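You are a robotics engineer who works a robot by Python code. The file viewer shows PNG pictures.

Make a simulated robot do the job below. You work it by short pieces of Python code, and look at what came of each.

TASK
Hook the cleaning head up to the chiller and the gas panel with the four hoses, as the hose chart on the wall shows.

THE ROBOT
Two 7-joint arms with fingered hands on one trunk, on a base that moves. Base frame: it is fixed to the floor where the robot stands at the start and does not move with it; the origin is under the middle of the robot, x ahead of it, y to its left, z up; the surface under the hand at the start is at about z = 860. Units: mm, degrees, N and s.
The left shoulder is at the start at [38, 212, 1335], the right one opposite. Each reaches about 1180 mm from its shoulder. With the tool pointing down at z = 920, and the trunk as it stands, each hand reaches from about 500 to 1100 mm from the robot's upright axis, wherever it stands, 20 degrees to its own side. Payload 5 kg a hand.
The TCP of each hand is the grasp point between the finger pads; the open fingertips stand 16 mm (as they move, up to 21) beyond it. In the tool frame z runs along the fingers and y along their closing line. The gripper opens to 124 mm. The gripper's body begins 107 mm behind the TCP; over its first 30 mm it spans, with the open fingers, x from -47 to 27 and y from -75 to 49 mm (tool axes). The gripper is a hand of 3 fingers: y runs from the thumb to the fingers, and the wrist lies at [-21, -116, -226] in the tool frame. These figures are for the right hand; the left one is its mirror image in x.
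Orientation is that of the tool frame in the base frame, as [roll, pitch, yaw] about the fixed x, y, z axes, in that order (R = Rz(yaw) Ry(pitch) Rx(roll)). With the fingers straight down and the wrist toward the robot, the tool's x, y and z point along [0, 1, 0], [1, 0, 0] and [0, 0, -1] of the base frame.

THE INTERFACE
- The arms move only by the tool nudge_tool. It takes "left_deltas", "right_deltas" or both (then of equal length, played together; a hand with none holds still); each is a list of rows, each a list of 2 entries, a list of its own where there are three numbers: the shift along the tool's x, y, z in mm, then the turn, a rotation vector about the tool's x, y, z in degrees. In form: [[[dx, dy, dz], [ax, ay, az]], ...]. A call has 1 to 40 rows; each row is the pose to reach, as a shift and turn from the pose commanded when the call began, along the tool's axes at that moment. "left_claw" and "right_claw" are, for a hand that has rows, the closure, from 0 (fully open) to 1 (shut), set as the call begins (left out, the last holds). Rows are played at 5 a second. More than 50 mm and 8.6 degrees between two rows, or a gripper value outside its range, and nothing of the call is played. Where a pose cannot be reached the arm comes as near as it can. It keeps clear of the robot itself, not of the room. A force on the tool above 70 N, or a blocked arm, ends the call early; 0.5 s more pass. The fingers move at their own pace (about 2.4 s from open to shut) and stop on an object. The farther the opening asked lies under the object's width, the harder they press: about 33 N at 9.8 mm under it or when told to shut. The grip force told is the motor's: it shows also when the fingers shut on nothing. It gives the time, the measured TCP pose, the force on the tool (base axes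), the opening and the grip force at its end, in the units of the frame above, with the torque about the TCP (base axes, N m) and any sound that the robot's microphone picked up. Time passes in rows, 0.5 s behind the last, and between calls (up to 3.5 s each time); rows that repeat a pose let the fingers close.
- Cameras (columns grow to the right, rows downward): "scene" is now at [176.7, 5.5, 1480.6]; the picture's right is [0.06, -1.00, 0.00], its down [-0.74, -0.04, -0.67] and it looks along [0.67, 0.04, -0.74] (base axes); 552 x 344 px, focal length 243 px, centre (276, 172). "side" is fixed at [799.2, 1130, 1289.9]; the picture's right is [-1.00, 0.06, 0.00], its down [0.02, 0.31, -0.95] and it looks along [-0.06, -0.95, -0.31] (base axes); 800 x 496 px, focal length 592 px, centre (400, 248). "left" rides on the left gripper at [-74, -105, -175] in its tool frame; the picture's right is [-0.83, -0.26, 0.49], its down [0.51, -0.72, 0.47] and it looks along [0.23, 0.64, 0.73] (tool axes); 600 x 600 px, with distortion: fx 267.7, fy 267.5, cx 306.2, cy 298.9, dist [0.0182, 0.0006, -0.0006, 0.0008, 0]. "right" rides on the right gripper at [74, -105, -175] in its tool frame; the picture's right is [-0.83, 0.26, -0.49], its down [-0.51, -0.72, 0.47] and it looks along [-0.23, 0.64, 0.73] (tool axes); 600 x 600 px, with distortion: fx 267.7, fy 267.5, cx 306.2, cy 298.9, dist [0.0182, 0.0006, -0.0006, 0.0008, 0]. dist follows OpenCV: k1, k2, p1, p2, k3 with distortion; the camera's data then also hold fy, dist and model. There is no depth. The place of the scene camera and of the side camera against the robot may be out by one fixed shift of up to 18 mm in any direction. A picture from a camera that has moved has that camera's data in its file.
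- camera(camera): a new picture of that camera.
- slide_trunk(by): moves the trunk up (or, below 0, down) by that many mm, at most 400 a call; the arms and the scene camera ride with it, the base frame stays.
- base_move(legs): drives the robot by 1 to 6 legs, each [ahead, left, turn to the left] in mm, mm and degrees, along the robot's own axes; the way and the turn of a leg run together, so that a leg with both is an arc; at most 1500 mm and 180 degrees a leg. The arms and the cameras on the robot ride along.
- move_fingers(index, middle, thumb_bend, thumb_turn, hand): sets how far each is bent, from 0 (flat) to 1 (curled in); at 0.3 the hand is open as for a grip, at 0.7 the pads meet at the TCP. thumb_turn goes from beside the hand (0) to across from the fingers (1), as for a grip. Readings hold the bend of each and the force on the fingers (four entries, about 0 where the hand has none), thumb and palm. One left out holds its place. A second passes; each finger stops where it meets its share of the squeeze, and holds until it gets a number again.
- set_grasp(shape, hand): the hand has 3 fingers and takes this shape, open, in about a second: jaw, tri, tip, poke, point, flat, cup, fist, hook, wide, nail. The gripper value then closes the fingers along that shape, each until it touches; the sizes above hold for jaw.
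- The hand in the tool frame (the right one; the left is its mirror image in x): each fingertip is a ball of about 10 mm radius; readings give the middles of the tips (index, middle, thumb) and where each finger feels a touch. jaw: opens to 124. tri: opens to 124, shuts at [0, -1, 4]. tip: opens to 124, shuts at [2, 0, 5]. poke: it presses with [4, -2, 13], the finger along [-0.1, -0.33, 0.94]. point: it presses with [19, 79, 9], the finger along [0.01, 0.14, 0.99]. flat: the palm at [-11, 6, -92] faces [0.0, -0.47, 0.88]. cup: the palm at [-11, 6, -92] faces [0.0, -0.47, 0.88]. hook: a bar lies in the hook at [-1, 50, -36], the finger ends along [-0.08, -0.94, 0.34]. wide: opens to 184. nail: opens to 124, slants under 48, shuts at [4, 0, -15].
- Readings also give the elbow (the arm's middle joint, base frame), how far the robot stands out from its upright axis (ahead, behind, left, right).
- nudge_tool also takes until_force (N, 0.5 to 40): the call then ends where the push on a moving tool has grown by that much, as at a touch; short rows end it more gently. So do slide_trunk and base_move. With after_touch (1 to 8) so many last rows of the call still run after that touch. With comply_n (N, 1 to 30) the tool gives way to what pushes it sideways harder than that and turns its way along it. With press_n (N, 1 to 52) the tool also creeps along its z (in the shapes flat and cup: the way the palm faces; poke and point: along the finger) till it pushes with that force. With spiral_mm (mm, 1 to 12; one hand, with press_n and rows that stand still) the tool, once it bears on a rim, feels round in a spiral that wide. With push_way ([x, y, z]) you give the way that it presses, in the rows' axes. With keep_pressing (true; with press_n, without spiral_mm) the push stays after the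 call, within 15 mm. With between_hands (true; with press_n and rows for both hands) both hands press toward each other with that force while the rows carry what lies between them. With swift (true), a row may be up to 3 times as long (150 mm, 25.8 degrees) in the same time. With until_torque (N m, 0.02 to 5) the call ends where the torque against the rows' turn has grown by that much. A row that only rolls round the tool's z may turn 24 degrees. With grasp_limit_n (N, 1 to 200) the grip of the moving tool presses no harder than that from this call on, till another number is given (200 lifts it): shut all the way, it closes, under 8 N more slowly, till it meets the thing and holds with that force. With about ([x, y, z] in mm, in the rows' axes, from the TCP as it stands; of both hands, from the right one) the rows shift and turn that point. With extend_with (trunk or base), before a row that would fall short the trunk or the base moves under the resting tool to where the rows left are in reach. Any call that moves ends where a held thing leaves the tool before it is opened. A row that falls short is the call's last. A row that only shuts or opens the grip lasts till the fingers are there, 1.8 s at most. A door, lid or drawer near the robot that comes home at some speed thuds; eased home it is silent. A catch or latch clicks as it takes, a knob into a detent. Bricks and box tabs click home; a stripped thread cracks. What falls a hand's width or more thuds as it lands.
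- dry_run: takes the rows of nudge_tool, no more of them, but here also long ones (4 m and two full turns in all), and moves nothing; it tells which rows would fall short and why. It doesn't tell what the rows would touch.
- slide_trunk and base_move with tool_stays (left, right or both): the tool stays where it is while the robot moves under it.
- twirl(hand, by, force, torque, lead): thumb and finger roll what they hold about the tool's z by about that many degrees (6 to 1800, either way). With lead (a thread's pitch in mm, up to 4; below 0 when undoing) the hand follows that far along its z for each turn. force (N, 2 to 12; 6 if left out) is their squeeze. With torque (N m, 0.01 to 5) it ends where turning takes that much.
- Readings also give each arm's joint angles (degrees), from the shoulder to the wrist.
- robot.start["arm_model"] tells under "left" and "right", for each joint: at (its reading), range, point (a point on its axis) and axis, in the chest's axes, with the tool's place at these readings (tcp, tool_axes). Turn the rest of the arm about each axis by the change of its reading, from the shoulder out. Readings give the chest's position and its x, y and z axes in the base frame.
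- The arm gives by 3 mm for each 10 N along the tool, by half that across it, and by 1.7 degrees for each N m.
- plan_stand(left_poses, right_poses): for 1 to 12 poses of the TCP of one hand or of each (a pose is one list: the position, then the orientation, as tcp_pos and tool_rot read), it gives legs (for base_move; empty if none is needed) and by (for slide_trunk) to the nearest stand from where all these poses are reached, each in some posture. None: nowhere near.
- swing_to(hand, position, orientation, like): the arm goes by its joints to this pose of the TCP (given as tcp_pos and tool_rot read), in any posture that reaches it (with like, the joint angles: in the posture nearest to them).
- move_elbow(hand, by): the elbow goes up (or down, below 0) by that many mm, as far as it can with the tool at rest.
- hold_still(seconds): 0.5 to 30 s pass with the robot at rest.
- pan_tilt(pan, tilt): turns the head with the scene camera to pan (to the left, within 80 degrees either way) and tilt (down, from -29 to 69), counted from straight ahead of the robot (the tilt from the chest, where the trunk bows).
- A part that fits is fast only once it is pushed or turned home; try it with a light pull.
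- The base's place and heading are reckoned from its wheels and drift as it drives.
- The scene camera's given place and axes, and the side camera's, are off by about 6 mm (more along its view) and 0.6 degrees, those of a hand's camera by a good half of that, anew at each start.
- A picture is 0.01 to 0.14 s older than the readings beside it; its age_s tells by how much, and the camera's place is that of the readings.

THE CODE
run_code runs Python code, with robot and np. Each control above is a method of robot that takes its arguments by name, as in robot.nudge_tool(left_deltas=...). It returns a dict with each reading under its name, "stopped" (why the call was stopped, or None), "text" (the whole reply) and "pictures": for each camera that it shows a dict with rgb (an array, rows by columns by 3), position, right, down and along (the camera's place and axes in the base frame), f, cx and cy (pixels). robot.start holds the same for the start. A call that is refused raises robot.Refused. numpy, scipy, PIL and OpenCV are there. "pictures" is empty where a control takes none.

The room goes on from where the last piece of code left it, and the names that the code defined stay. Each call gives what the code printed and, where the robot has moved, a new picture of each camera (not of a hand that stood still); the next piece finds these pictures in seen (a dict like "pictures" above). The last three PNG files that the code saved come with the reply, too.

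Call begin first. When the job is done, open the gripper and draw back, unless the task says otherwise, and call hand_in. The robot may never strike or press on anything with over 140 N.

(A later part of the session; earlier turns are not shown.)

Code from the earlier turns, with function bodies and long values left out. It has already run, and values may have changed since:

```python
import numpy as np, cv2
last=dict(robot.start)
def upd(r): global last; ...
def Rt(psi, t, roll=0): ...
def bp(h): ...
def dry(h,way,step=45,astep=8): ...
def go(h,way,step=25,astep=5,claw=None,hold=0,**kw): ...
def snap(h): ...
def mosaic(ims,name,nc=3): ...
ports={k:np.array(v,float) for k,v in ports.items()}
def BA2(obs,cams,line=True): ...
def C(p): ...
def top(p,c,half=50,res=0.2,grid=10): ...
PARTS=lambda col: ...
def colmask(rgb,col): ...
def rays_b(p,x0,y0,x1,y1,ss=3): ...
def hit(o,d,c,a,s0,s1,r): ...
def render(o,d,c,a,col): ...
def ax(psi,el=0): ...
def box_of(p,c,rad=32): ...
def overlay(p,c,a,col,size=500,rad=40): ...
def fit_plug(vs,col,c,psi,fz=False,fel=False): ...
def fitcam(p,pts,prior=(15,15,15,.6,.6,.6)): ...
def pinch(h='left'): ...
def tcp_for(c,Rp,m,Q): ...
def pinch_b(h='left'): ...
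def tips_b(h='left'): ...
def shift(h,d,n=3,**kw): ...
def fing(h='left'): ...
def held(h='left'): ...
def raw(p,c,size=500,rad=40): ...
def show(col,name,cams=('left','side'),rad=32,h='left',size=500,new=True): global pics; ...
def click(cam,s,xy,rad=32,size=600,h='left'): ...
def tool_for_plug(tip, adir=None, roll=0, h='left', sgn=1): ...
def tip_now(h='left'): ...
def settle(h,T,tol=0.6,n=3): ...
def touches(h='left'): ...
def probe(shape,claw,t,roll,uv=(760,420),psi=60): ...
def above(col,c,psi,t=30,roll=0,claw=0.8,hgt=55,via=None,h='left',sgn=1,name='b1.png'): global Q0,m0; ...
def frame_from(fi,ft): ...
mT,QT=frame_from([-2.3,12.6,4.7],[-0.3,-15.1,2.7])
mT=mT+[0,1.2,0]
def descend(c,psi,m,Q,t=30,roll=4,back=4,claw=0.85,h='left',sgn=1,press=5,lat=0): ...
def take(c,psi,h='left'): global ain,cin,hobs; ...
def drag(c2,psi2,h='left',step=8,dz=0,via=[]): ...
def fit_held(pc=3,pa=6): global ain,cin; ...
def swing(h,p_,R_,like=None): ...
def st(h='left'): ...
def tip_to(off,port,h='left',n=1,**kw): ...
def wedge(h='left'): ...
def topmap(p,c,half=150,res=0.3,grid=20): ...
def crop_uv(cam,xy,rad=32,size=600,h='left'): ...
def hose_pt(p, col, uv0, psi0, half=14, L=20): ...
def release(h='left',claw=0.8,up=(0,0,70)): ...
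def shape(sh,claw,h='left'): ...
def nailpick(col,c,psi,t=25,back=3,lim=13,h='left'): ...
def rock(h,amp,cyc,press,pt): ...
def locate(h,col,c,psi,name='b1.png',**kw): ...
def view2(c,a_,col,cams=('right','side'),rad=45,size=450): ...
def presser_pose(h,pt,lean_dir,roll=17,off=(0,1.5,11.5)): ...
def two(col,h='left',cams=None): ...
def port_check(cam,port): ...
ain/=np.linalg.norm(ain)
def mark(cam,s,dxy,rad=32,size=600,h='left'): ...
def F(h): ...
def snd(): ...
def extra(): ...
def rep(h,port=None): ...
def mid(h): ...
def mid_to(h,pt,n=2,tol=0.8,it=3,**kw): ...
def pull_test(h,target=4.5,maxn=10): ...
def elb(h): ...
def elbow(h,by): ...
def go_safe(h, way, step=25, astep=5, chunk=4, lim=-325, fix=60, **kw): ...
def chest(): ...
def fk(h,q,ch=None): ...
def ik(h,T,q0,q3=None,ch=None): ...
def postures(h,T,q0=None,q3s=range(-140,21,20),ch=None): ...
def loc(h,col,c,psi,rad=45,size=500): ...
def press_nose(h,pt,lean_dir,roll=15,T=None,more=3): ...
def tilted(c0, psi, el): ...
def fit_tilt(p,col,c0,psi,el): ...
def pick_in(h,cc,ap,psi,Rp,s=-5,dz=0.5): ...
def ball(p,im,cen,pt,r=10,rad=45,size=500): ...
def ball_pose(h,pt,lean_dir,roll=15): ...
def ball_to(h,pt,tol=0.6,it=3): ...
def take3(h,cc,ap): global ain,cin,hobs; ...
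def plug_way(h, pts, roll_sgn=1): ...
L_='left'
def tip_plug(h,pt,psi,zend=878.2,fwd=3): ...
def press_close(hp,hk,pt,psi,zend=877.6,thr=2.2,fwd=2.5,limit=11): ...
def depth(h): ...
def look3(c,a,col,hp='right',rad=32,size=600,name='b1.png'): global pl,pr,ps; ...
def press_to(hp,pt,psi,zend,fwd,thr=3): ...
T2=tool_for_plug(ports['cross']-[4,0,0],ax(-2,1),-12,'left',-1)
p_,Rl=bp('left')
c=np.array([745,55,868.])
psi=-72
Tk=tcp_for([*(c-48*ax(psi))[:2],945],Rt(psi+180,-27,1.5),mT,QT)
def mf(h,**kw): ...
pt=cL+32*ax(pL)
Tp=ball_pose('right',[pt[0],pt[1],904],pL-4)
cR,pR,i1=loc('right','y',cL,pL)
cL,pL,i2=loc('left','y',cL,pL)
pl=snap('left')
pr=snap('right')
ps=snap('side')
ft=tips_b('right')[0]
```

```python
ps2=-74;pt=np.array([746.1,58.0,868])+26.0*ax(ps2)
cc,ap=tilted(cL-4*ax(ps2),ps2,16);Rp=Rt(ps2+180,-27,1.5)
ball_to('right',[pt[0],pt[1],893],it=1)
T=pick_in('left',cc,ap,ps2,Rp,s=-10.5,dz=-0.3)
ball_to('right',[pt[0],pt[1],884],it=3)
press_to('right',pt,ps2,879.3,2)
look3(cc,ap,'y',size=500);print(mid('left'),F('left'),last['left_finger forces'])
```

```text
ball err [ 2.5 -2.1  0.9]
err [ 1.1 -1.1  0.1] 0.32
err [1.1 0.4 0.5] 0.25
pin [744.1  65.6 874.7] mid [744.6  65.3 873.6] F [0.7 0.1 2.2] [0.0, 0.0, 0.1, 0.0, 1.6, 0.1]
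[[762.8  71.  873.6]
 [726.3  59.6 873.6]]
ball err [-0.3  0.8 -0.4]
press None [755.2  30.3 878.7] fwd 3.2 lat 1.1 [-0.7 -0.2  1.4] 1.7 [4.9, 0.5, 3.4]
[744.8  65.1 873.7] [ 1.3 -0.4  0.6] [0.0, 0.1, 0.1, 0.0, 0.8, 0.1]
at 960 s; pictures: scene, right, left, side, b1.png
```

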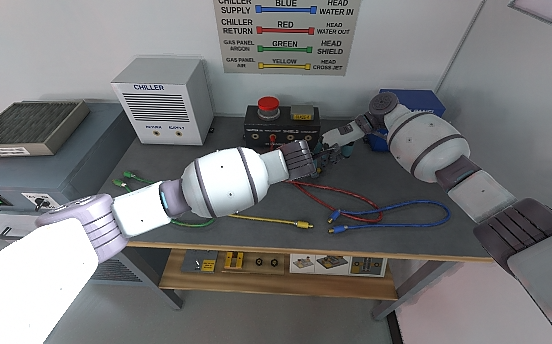

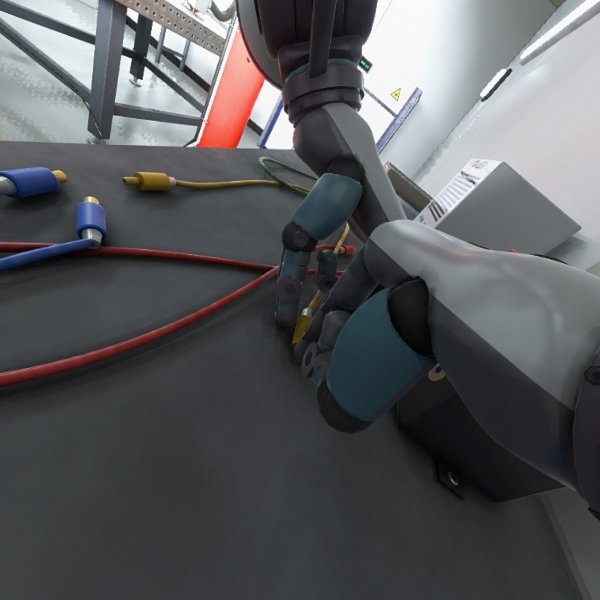

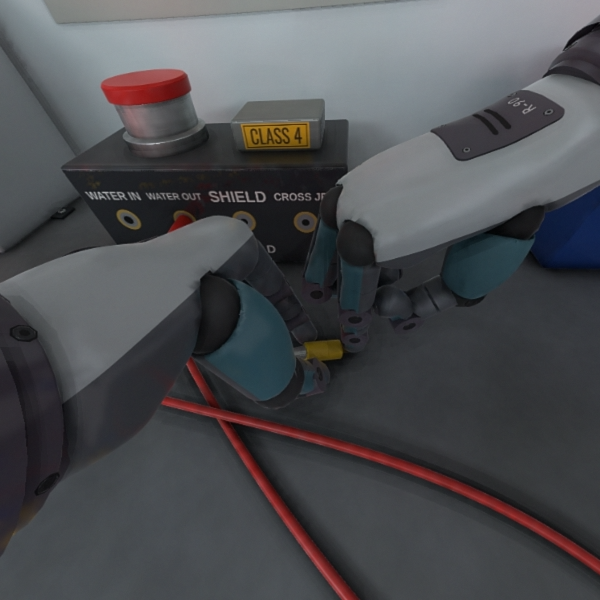

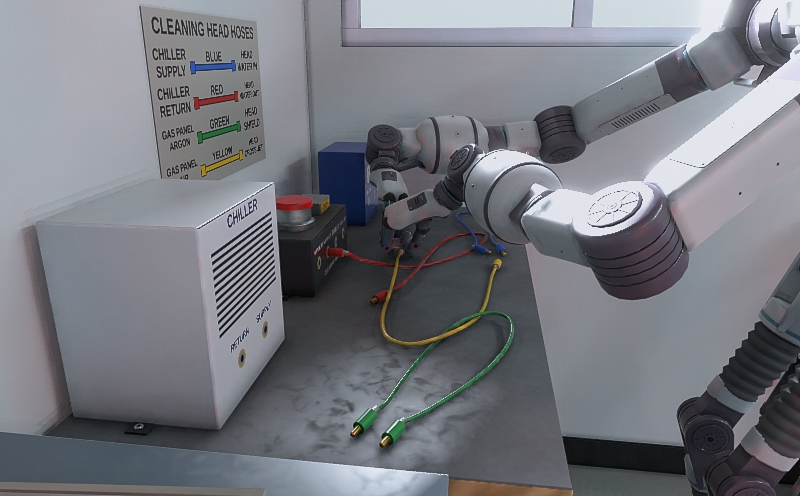

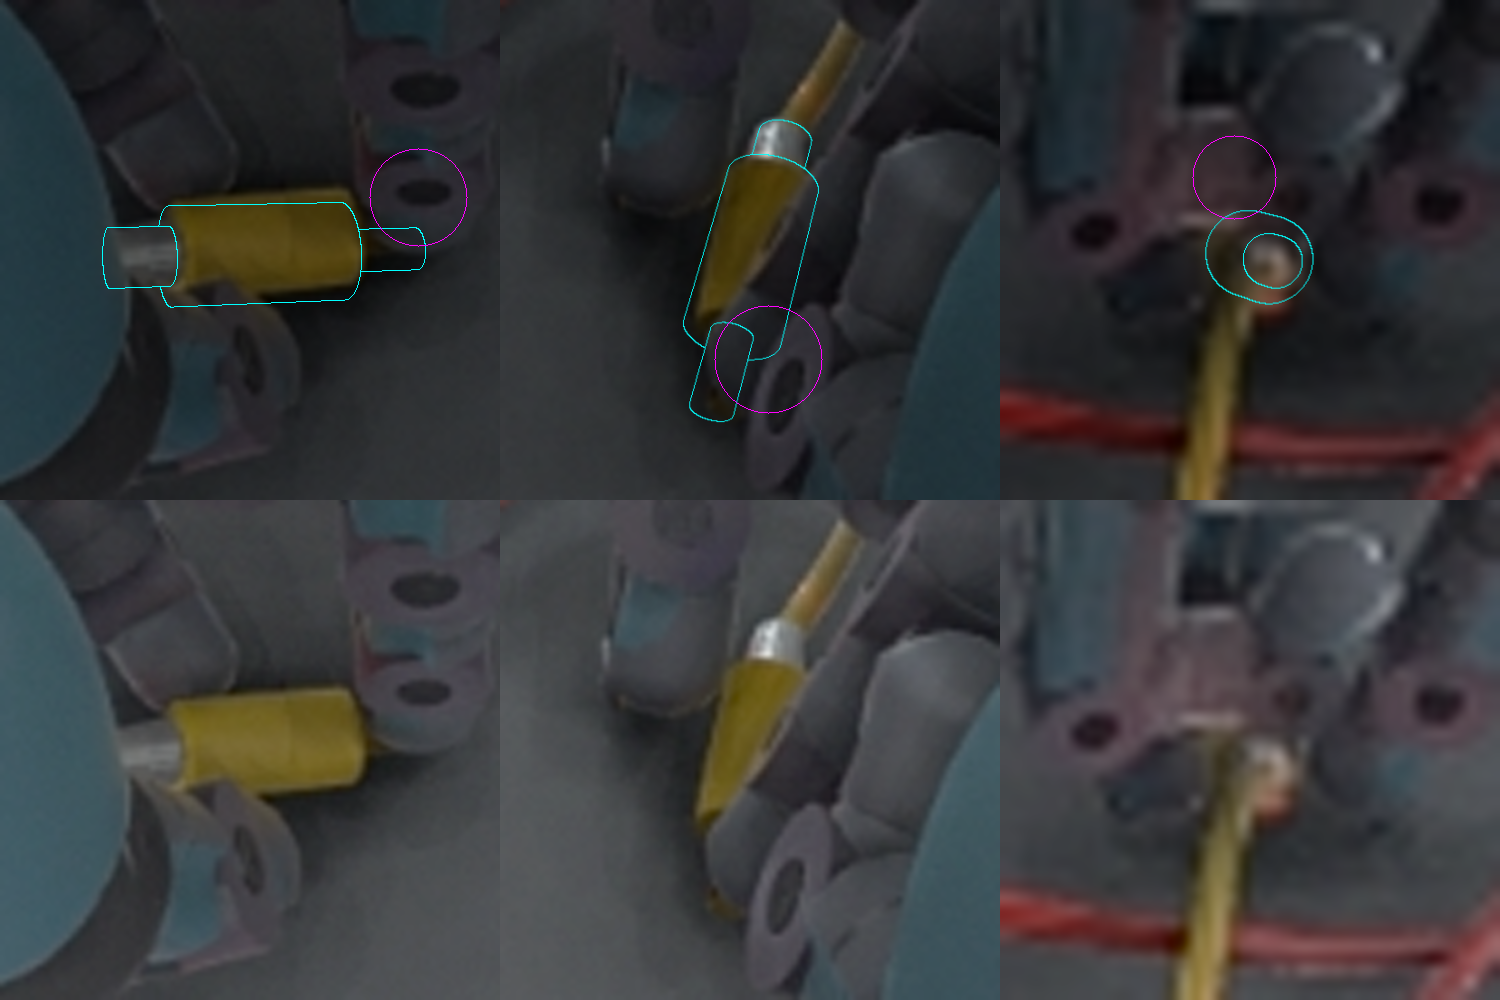

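```python
shift('left',2.5*ax(ps2)+0.6*ax(ps2+90)+[0,0,-0.3],n=0,step=1.3);print(mid('left'),F('left'))
shift('right',0.6*ax(ps2)+[0,0,-0.5],n=0,step=0.7);print(tips_b('right')[0],last['right_finger forces'][0])
v0=snap('left');v1=snap('side')
shift('left',[0,0,0],claw=1.0,grasp_limit_n=14,n=1);rep('left');fing('left')
import re
def touch_depth(h,n=8):
    o=[]
    for i in range(n):
        r=robot.camera(camera='scene');tx=[l for l in r['text'].split('\n') if l.startswith(h+'_touch')]
        if not tx: continue
        v=re.findall(r'\[(-?[\d.]+), (-?[\d.]+), (-?[\d.]+)\]',tx[0])
        if len(v)<2: continue
        tc=np.array([v[0],v[-1]],float);t=np.array(r[h+'_fingertips'])[[0,2]];y=t[0]-t[1];y/=np.linalg.norm(y)
        oo=np.cross(ain,y);oo*=np.sign(oo[2]);oo/=np.linalg.norm(oo);o.append((tc-t)@oo)
    o=np.array(o);print('touch outward',o.mean(0),'sd',o.std(0),'n',len(o),'clock',r.get('clock'));return 2*o.mean()
take3('left',cc+0.5*ax(ps2)+1.0*ax(ps2+90),ap);depth('left')
print(touch_depth('left'))
pl=snap('left');pr=snap('right');ps=snap('side')
mosaic([overlay(p,cc,ap,'y',500,32) for p in (v0,v1,pr,pl,ps)]+[raw(pl,cc,500,32)],'b1.png',3)
```

```text
[744.9  64.5 872.6] [-2.1  1.5  4.3]
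[753.1  29.4 878.9] 0.7
tcp [744.5  67.  877.6] tip  F [-0.8  0.   3. ] T [-0.   0.1  0. ] ff [14.1, 0.1, 0.0, 0.0, 17.1, 0.0] w 6.0 t 963.3 []
tips [[-2.6, 13.0, 5.6], [13.2, -3.3, -65.5], [0.3, -16.5, 3.3]] ff [14.1, 0.1, 0.0, 0.0, 17.1, 0.0] w 6.0 gf 13.8 ['left_touch: [[-2.3, 5.5, 6.2], -, [1.4, -11.4, 7.3]]']
cin [-7.9 -0.9 10.5] [-0.728, -0.094, 0.679]
pinch at s=-8.9, axis outward of tip centres by -0.2
code132:15: RuntimeWarning: Mean of empty slice.
  o=np.array(o);print('touch outward',o.mean(0),'sd',o.std(0),'n',len(o),'clock',r.get('clock'));return 2*o.mean()
numpy/_core/_methods.py:144: RuntimeWarning: invalid value encountered in scalar divide
  ret = ret.dtype.type(ret / rcount)
numpy/_core/_methods.py:222: RuntimeWarning: Degrees of freedom <= 0 for slice
  ret = _var(a, axis=axis, dtype=dtype, out=out, ddof=ddof,
numpy/_core/_methods.py:180: RuntimeWarning: invalid value encountered in divide
  arrmean = um.true_divide(arrmean, div, out=arrmean,
numpy/_core/_methods.py:214: RuntimeWarning: invalid value encountered in scalar divide
  ret = ret.dtype.type(ret / rcount)
touch outward nan sd nan n 0 clock None
nan
at 963 s; pictures: scene, left, side, b1.png
```

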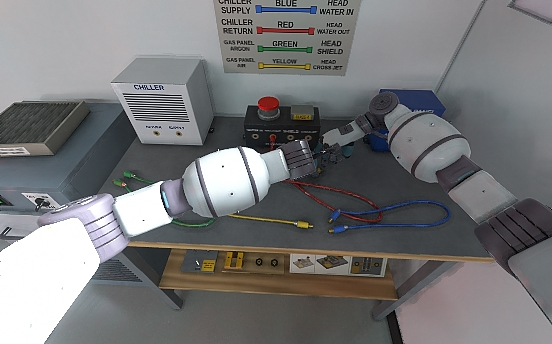

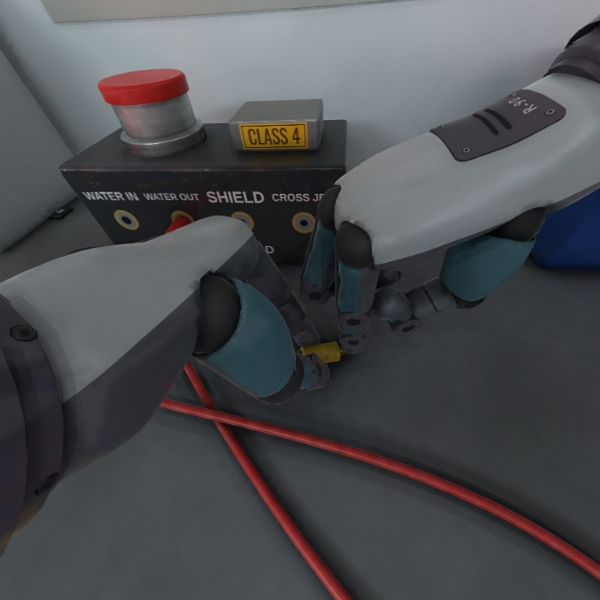

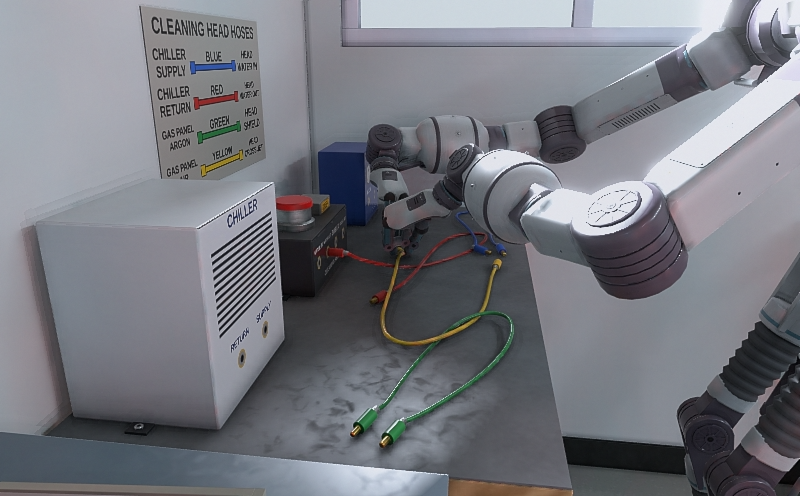

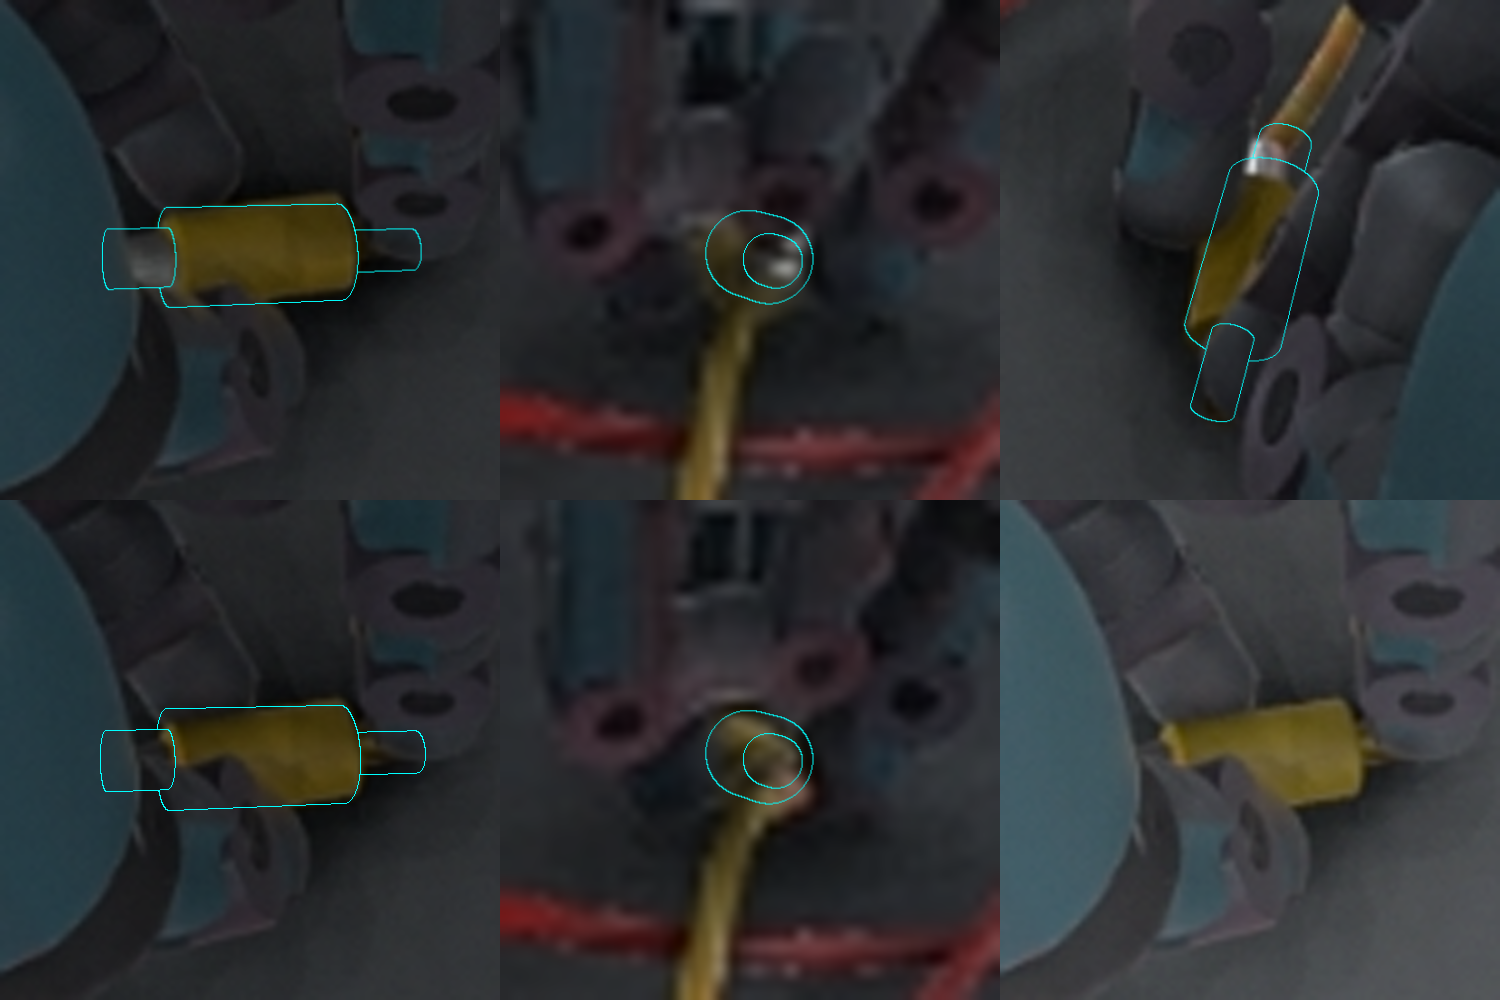

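```python
shift('left',[0,0,0],claw=0.875,n=1);print(mid('left'),F('left'),last['left_finger forces'],last['left_width'])
b=tips_b('right')[0];print(b,last['right_finger forces'][0])
shift('right',-1.0*ax(ps2)+[0,0,-1.8],n=0,step=0.7,until_force=3);b=tips_b('right')[0]
print(b,'fwd %.1f lat %.1f'%((b-pt)@ax(ps2),(b-pt)@ax(ps2+90)),F('right'),last['right_finger forces'][0],last['right_fingertips'][0])
cc,ap=tilted(cL-3*ax(ps2),ps2,19)
look3(cc,ap,'y',size=500);print(mid('left'),F('left'),last['left_finger forces'])
```

```text
[745.1  63.1 874.3] [2.4 1.4 1.9] [0.0, 0.1, 0.1, 0.1, 3.1, 0.1] 17.3
[753.8  29.1 880.2] 0.6
[755.1  31.5 877.3] fwd 2.0 lat 1.4 [-0.1 -0.4  3.1] 2.3 [4.9, 0.5, 3.4]
[744.2  63.1 874.6] [ 2.5 -0.6  3.3] [0.0, 0.0, 0.1, 0.1, 3.6, 0.1]
at 966 s; pictures: scene, left, side, b1.png
```

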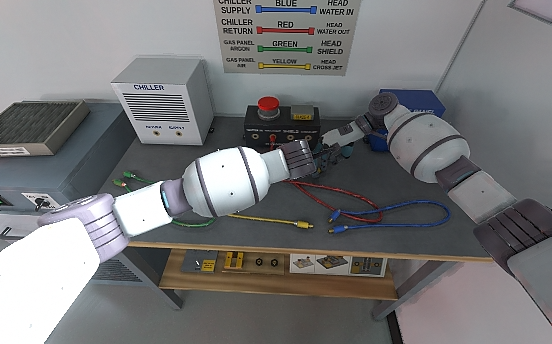

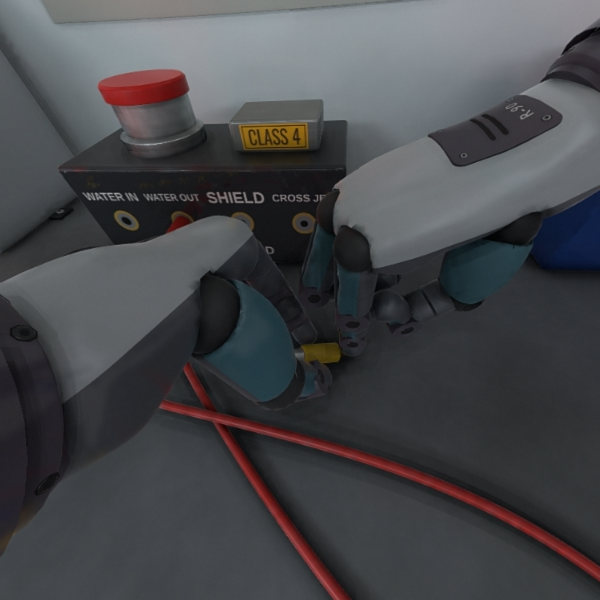

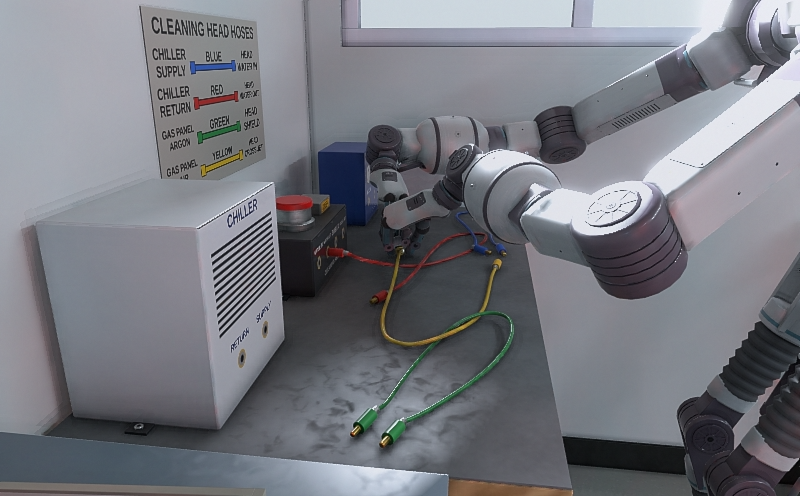

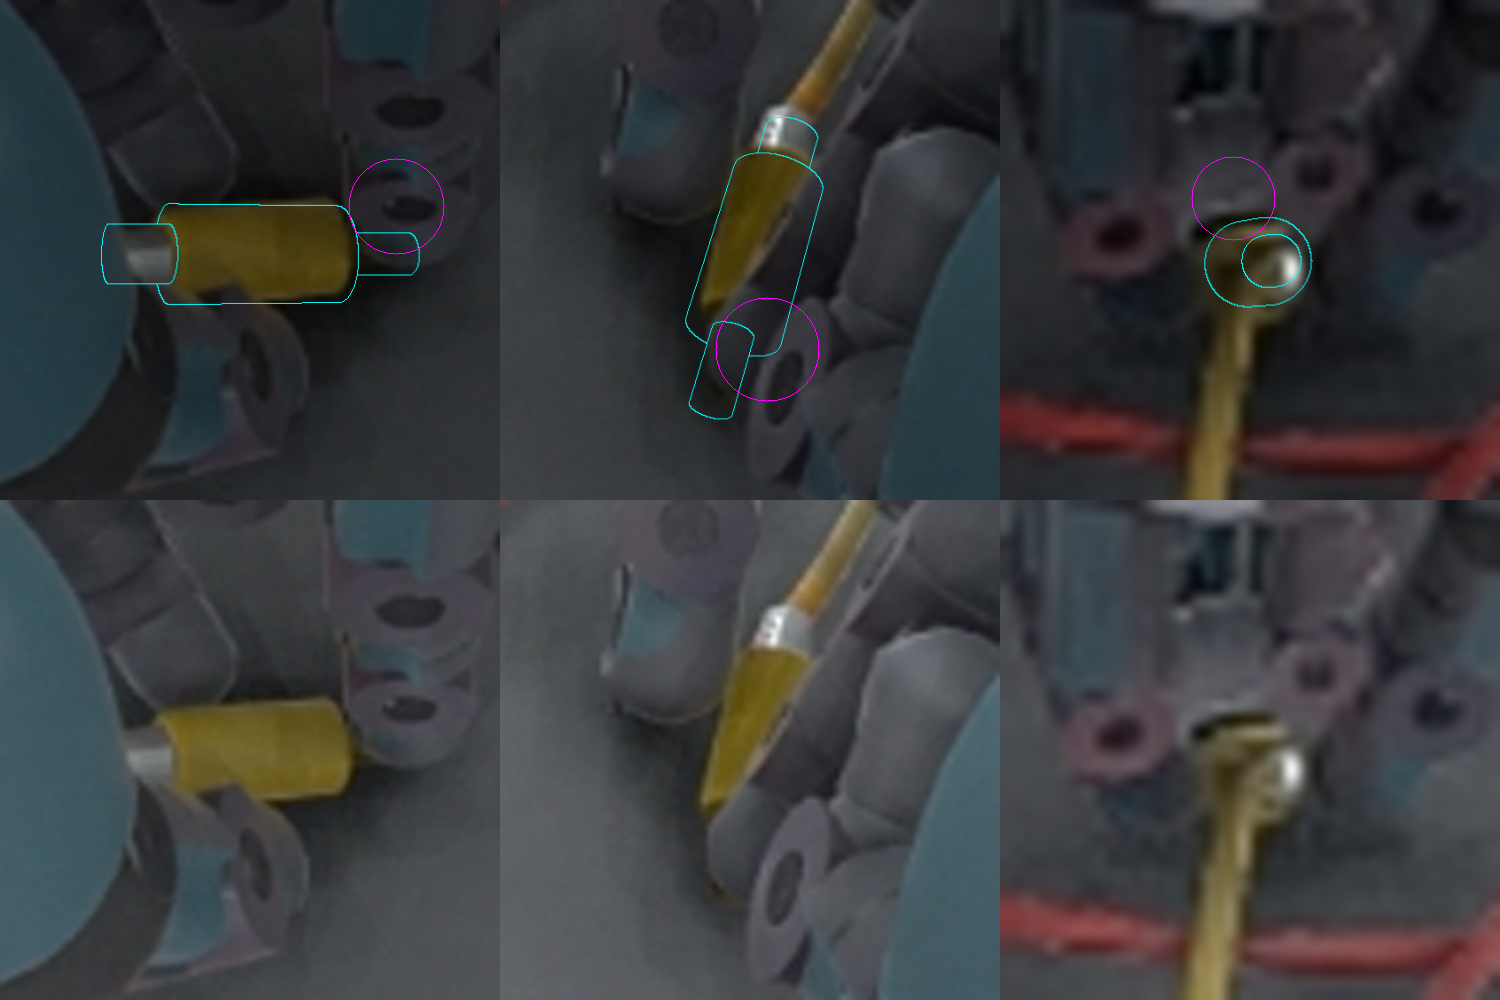

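```python
shift('left',[0,0,0.5],claw=1.0,grasp_limit_n=14,n=1);rep('left');fing('left');print(mid('left'),last['right_finger forces'][0])
look3(cc,ap,'y',size=500)
```

```text
tcp [743.4  67.  877.8] tip  F [-0.7 -0.2  1.5] T [-0.  0. -0.] ff [13.4, 0.0, 0.0, 0.1, 15.1, 0.0] w 9.3 t 966.6 []
tips [[-2.7, 12.7, 4.2], [12.6, -3.6, -63.4], [0.0, -17.2, 3.2]] ff [13.4, 0.0, 0.0, 0.1, 15.1, 0.0] w 9.3 gf 14.3 ['left_touch: [[-3.1, 5.6, 5.4], -, [1.0, -9.4, 5.5]]']
[742.4  63.5 875.1] 0.6
at 967 s; pictures: scene, left, side, b1.png
```

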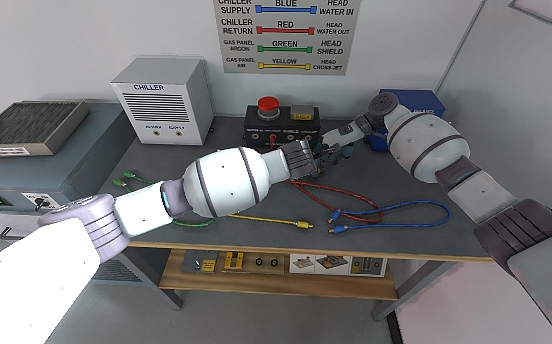

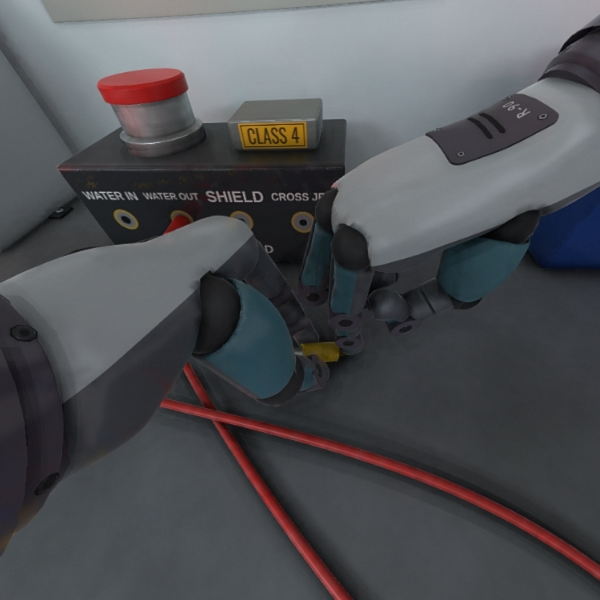

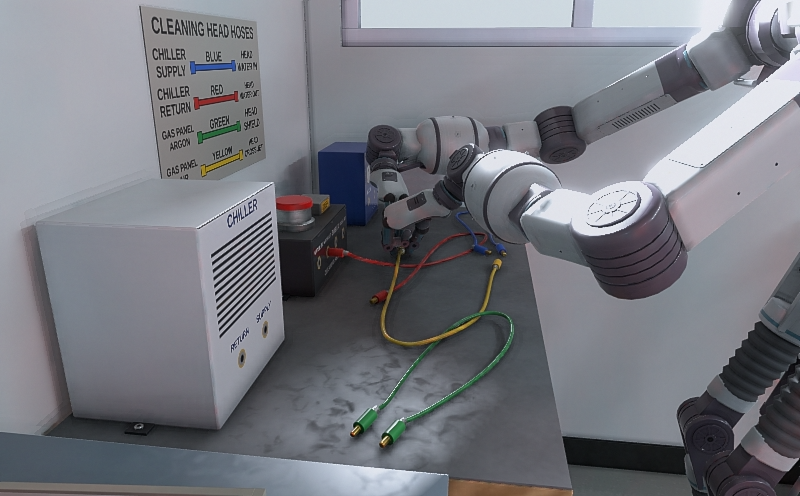

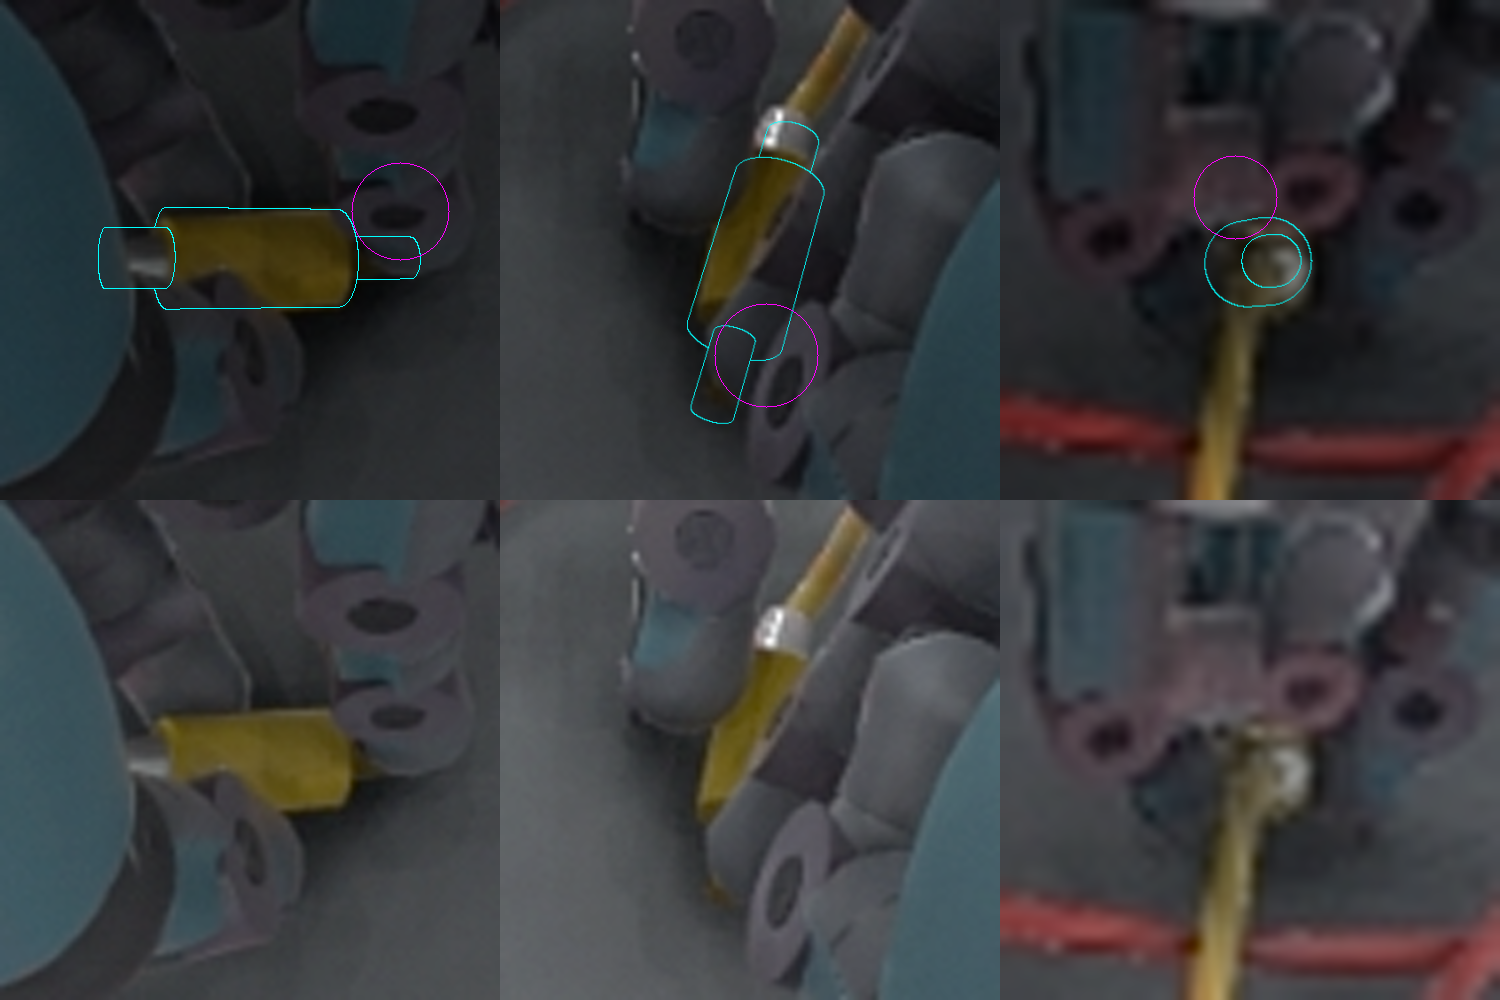

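```python
take3('left',cc-0.7*ax(ps2)+[0,0,0.5],ax(ps2-1,-16.5));depth('left')
p_,Rr=bp('right')
go('right',[(p_+3*ax(ps2)+[0,0,14],Rr),(p_+30*ax(ps2)+[0,0,60],Rr),(np.array([800,-90,1060.]),Rt(187,0,-10))],step=45,astep=7);st('right')
way=plug_way('left',[([752,32,880],-73,-14,0),([775,45,895],-52,-6,-3),([812,66,908],-25,-1,-8),([842,80,914],0,0,-12),(ports['cross']-[9,0,0],2,0,-12)],-1)
go('left',way,step=25,astep=7.5,hold=0);rep('left','cross');fing('left');st('left')
show('y','b1.png',cams=('left','side'),rad=32,h='left',size=600)
```

```text
cin [-8.9 -1.  10. ] [-0.72, -0.11, 0.685]
pinch at s=-9.6, axis outward of tip centres by -0.6
right uvz [ 800.2  -94.1 1060.1] F [-0.3 -0.4 -0.8] w 0.2 gf 0.1 elb [ 408. -319. 1189.] j [82, 35, -47, 60, 105, -93, -76] t 968.5
tcp [818.3  79.6 913.8] tip [-8.  -0.2 -1. ] F [-0.8  0.3 -0.2] T [-0.  -0.  -0.1] ff [13.1, 0.1, 0.1, 0.0, 12.5, 0.1] w 8.0 t 971.8 []
tips [[-3.4, 13.2, 5.9], [13.7, -3.1, -70.7], [-0.3, -17.7, 4.1]] ff [13.1, 0.1, 0.1, 0.0, 12.5, 0.1] w 8.0 gf 6.4 ['left_touch: [[-2.8, 6.9, 5.3], -, [-0.9, -8.8, 3.8]]']
left uvz [818.3  79.6 913.8] F [-0.8  0.3 -0.2] w 8.0 gf 6.4 elb [ 392.  317. 1021.] j [63, -1, -55, 73, -10, -109, 159] t 971.8
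{'left': (269, 299, 371, 401), 'side': (338, 212, 380, 254)}
at 972 s; pictures: scene, right, left, side, b1.png
```

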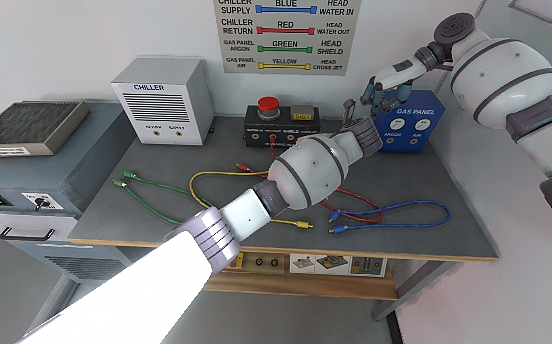

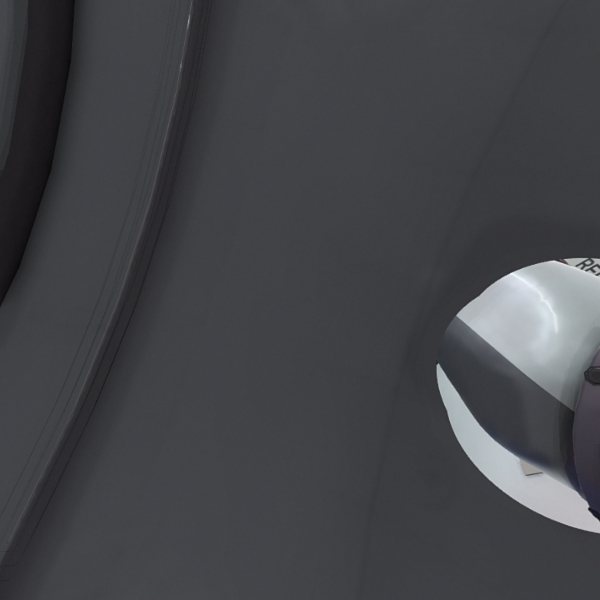

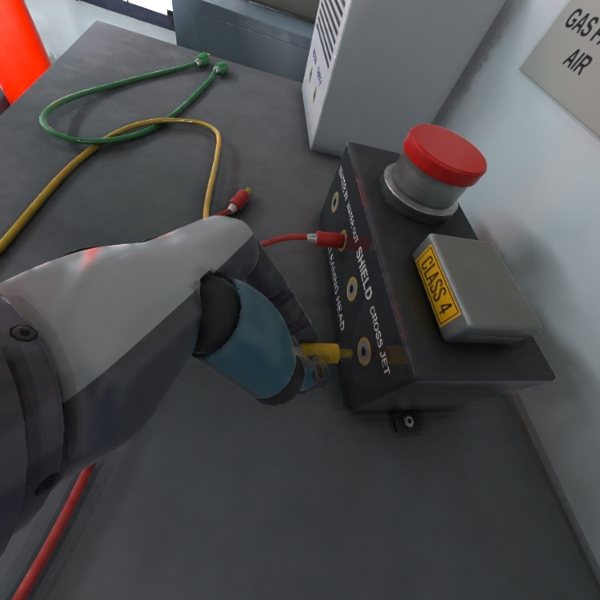

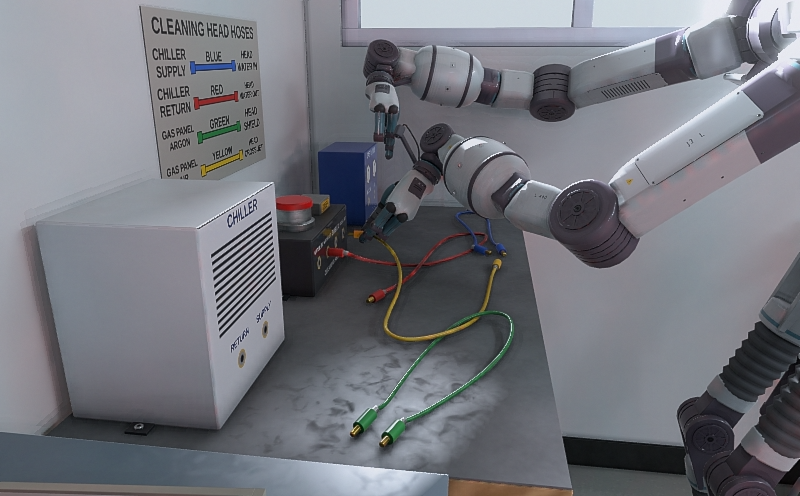

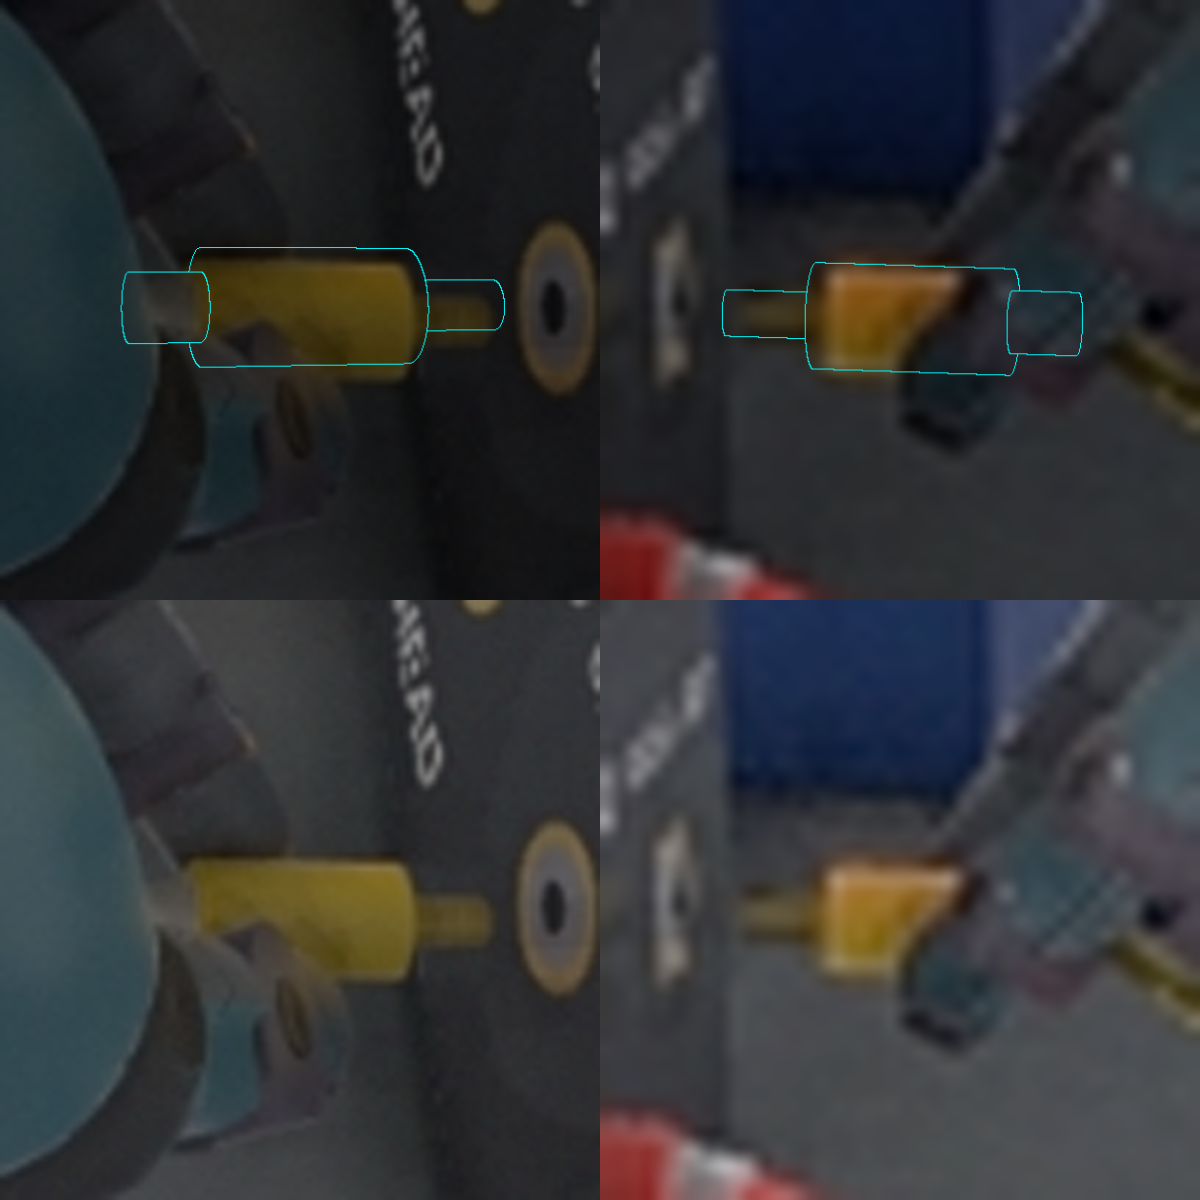

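```python
hobs=[]
mark('left',28.5,(-13,17));mark('left',15,(-14,15));mark('left',-15,(-8,10));mark('side',28.5,(15,2));mark('side',15,(14,2))
fit_held(4,6);depth('left');print(tip_now(L_)[0]-ports['cross'],tip_now(L_)[1].round(3).tolist())
def feed(h,port,off=(0,0,0),press=12):
    off=np.array(off,float)
    for u_,kw in ((-3.5,{}),(-1.5,{}),(5,dict(until_force=5))):
        e=ports[port]+off+[u_,0,0]-tip_now(h)[0]
        if u_==-1.5 and np.hypot(e[1],e[2])<1.0: continue
        if u_>-3: e[1:]*=0.6
        shift(h,e,n=0 if kw else 1,step=2 if kw else 4,**kw);print('tip',tip_now(h)[0]-ports[port],'F',F(h),last[h+'_finger forces'][0],last['clock'])
        if last['stopped'] and 'left the tool' in last['stopped']: return
    d=(tip_now(h)[0]-ports[port])[0]
    if d<2.2:
        r=shift(h,[0,0,0],n=5,press_n=9,spiral_mm=3,way=[1,0,0]);print('spiral',extra())
    else: r=shift(h,[0,0,0],n=6,press_n=press,way=[1,0,0])
    rep(h,port);fing(h)
feed('left','cross',off=(0,0.2,0.3))
show('y','b1.png',cams=('left','side'),rad=32,h='left',size=600)
```

```text
change [ 1.6 -1.7 -1.3 -3.5 -0.6] res [-0.1 -0.   0.4 -0.  -0.3 -0.   0.   0.3  0.1 -0.1] cin [-7.4 -2.7  8.7] ain [-0.678, -0.1, 0.728]
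pinch at s=-6.5, axis outward of tip centres by -1.5
[-9.8 -2.2 -2.5] [0.998, 0.036, -0.057]
tip [-4.6  0.9  1.5] F [-0.3  1.   0.1] 6.8 976.6
tip [-1.4 -0.4 -0.9] F [ 0.1  0.4 -0.4] 6.8 977.1
STOPPED stopped in row 4 (left hand): the force on the tool changed by as much as was asked; the commanded pose now lies on the row's line, as far along as the tool got
tip [4.1 0.6 0.5] F [-1.5  1.2 -0.5] 13.9 979.3
tcp [836.9  83.2 917.7] tip [8.7 1.5 1.3] F [-8.8  2.2 -0.7] T [-0.  0.  0.] ff [14.6, 0.0, 0.0, 0.1, 12.7, 0.0] w 9.3 t 981.0 []
tips [[-3.5, 13.4, 4.5], [13.7, -3.1, -70.7], [-0.7, -15.9, 3.1]] ff [14.6, 0.0, 0.0, 0.1, 12.7, 0.0] w 9.3 gf 13.9 ['left_touch: [[-1.9, 6.9, 5.3], -, [-0.4, -9.4, 4.0]]']
{'left': (266, 299, 368, 401), 'side': (330, 210, 372, 252)}
at 981 s; pictures: scene, left, side, b1.png
```

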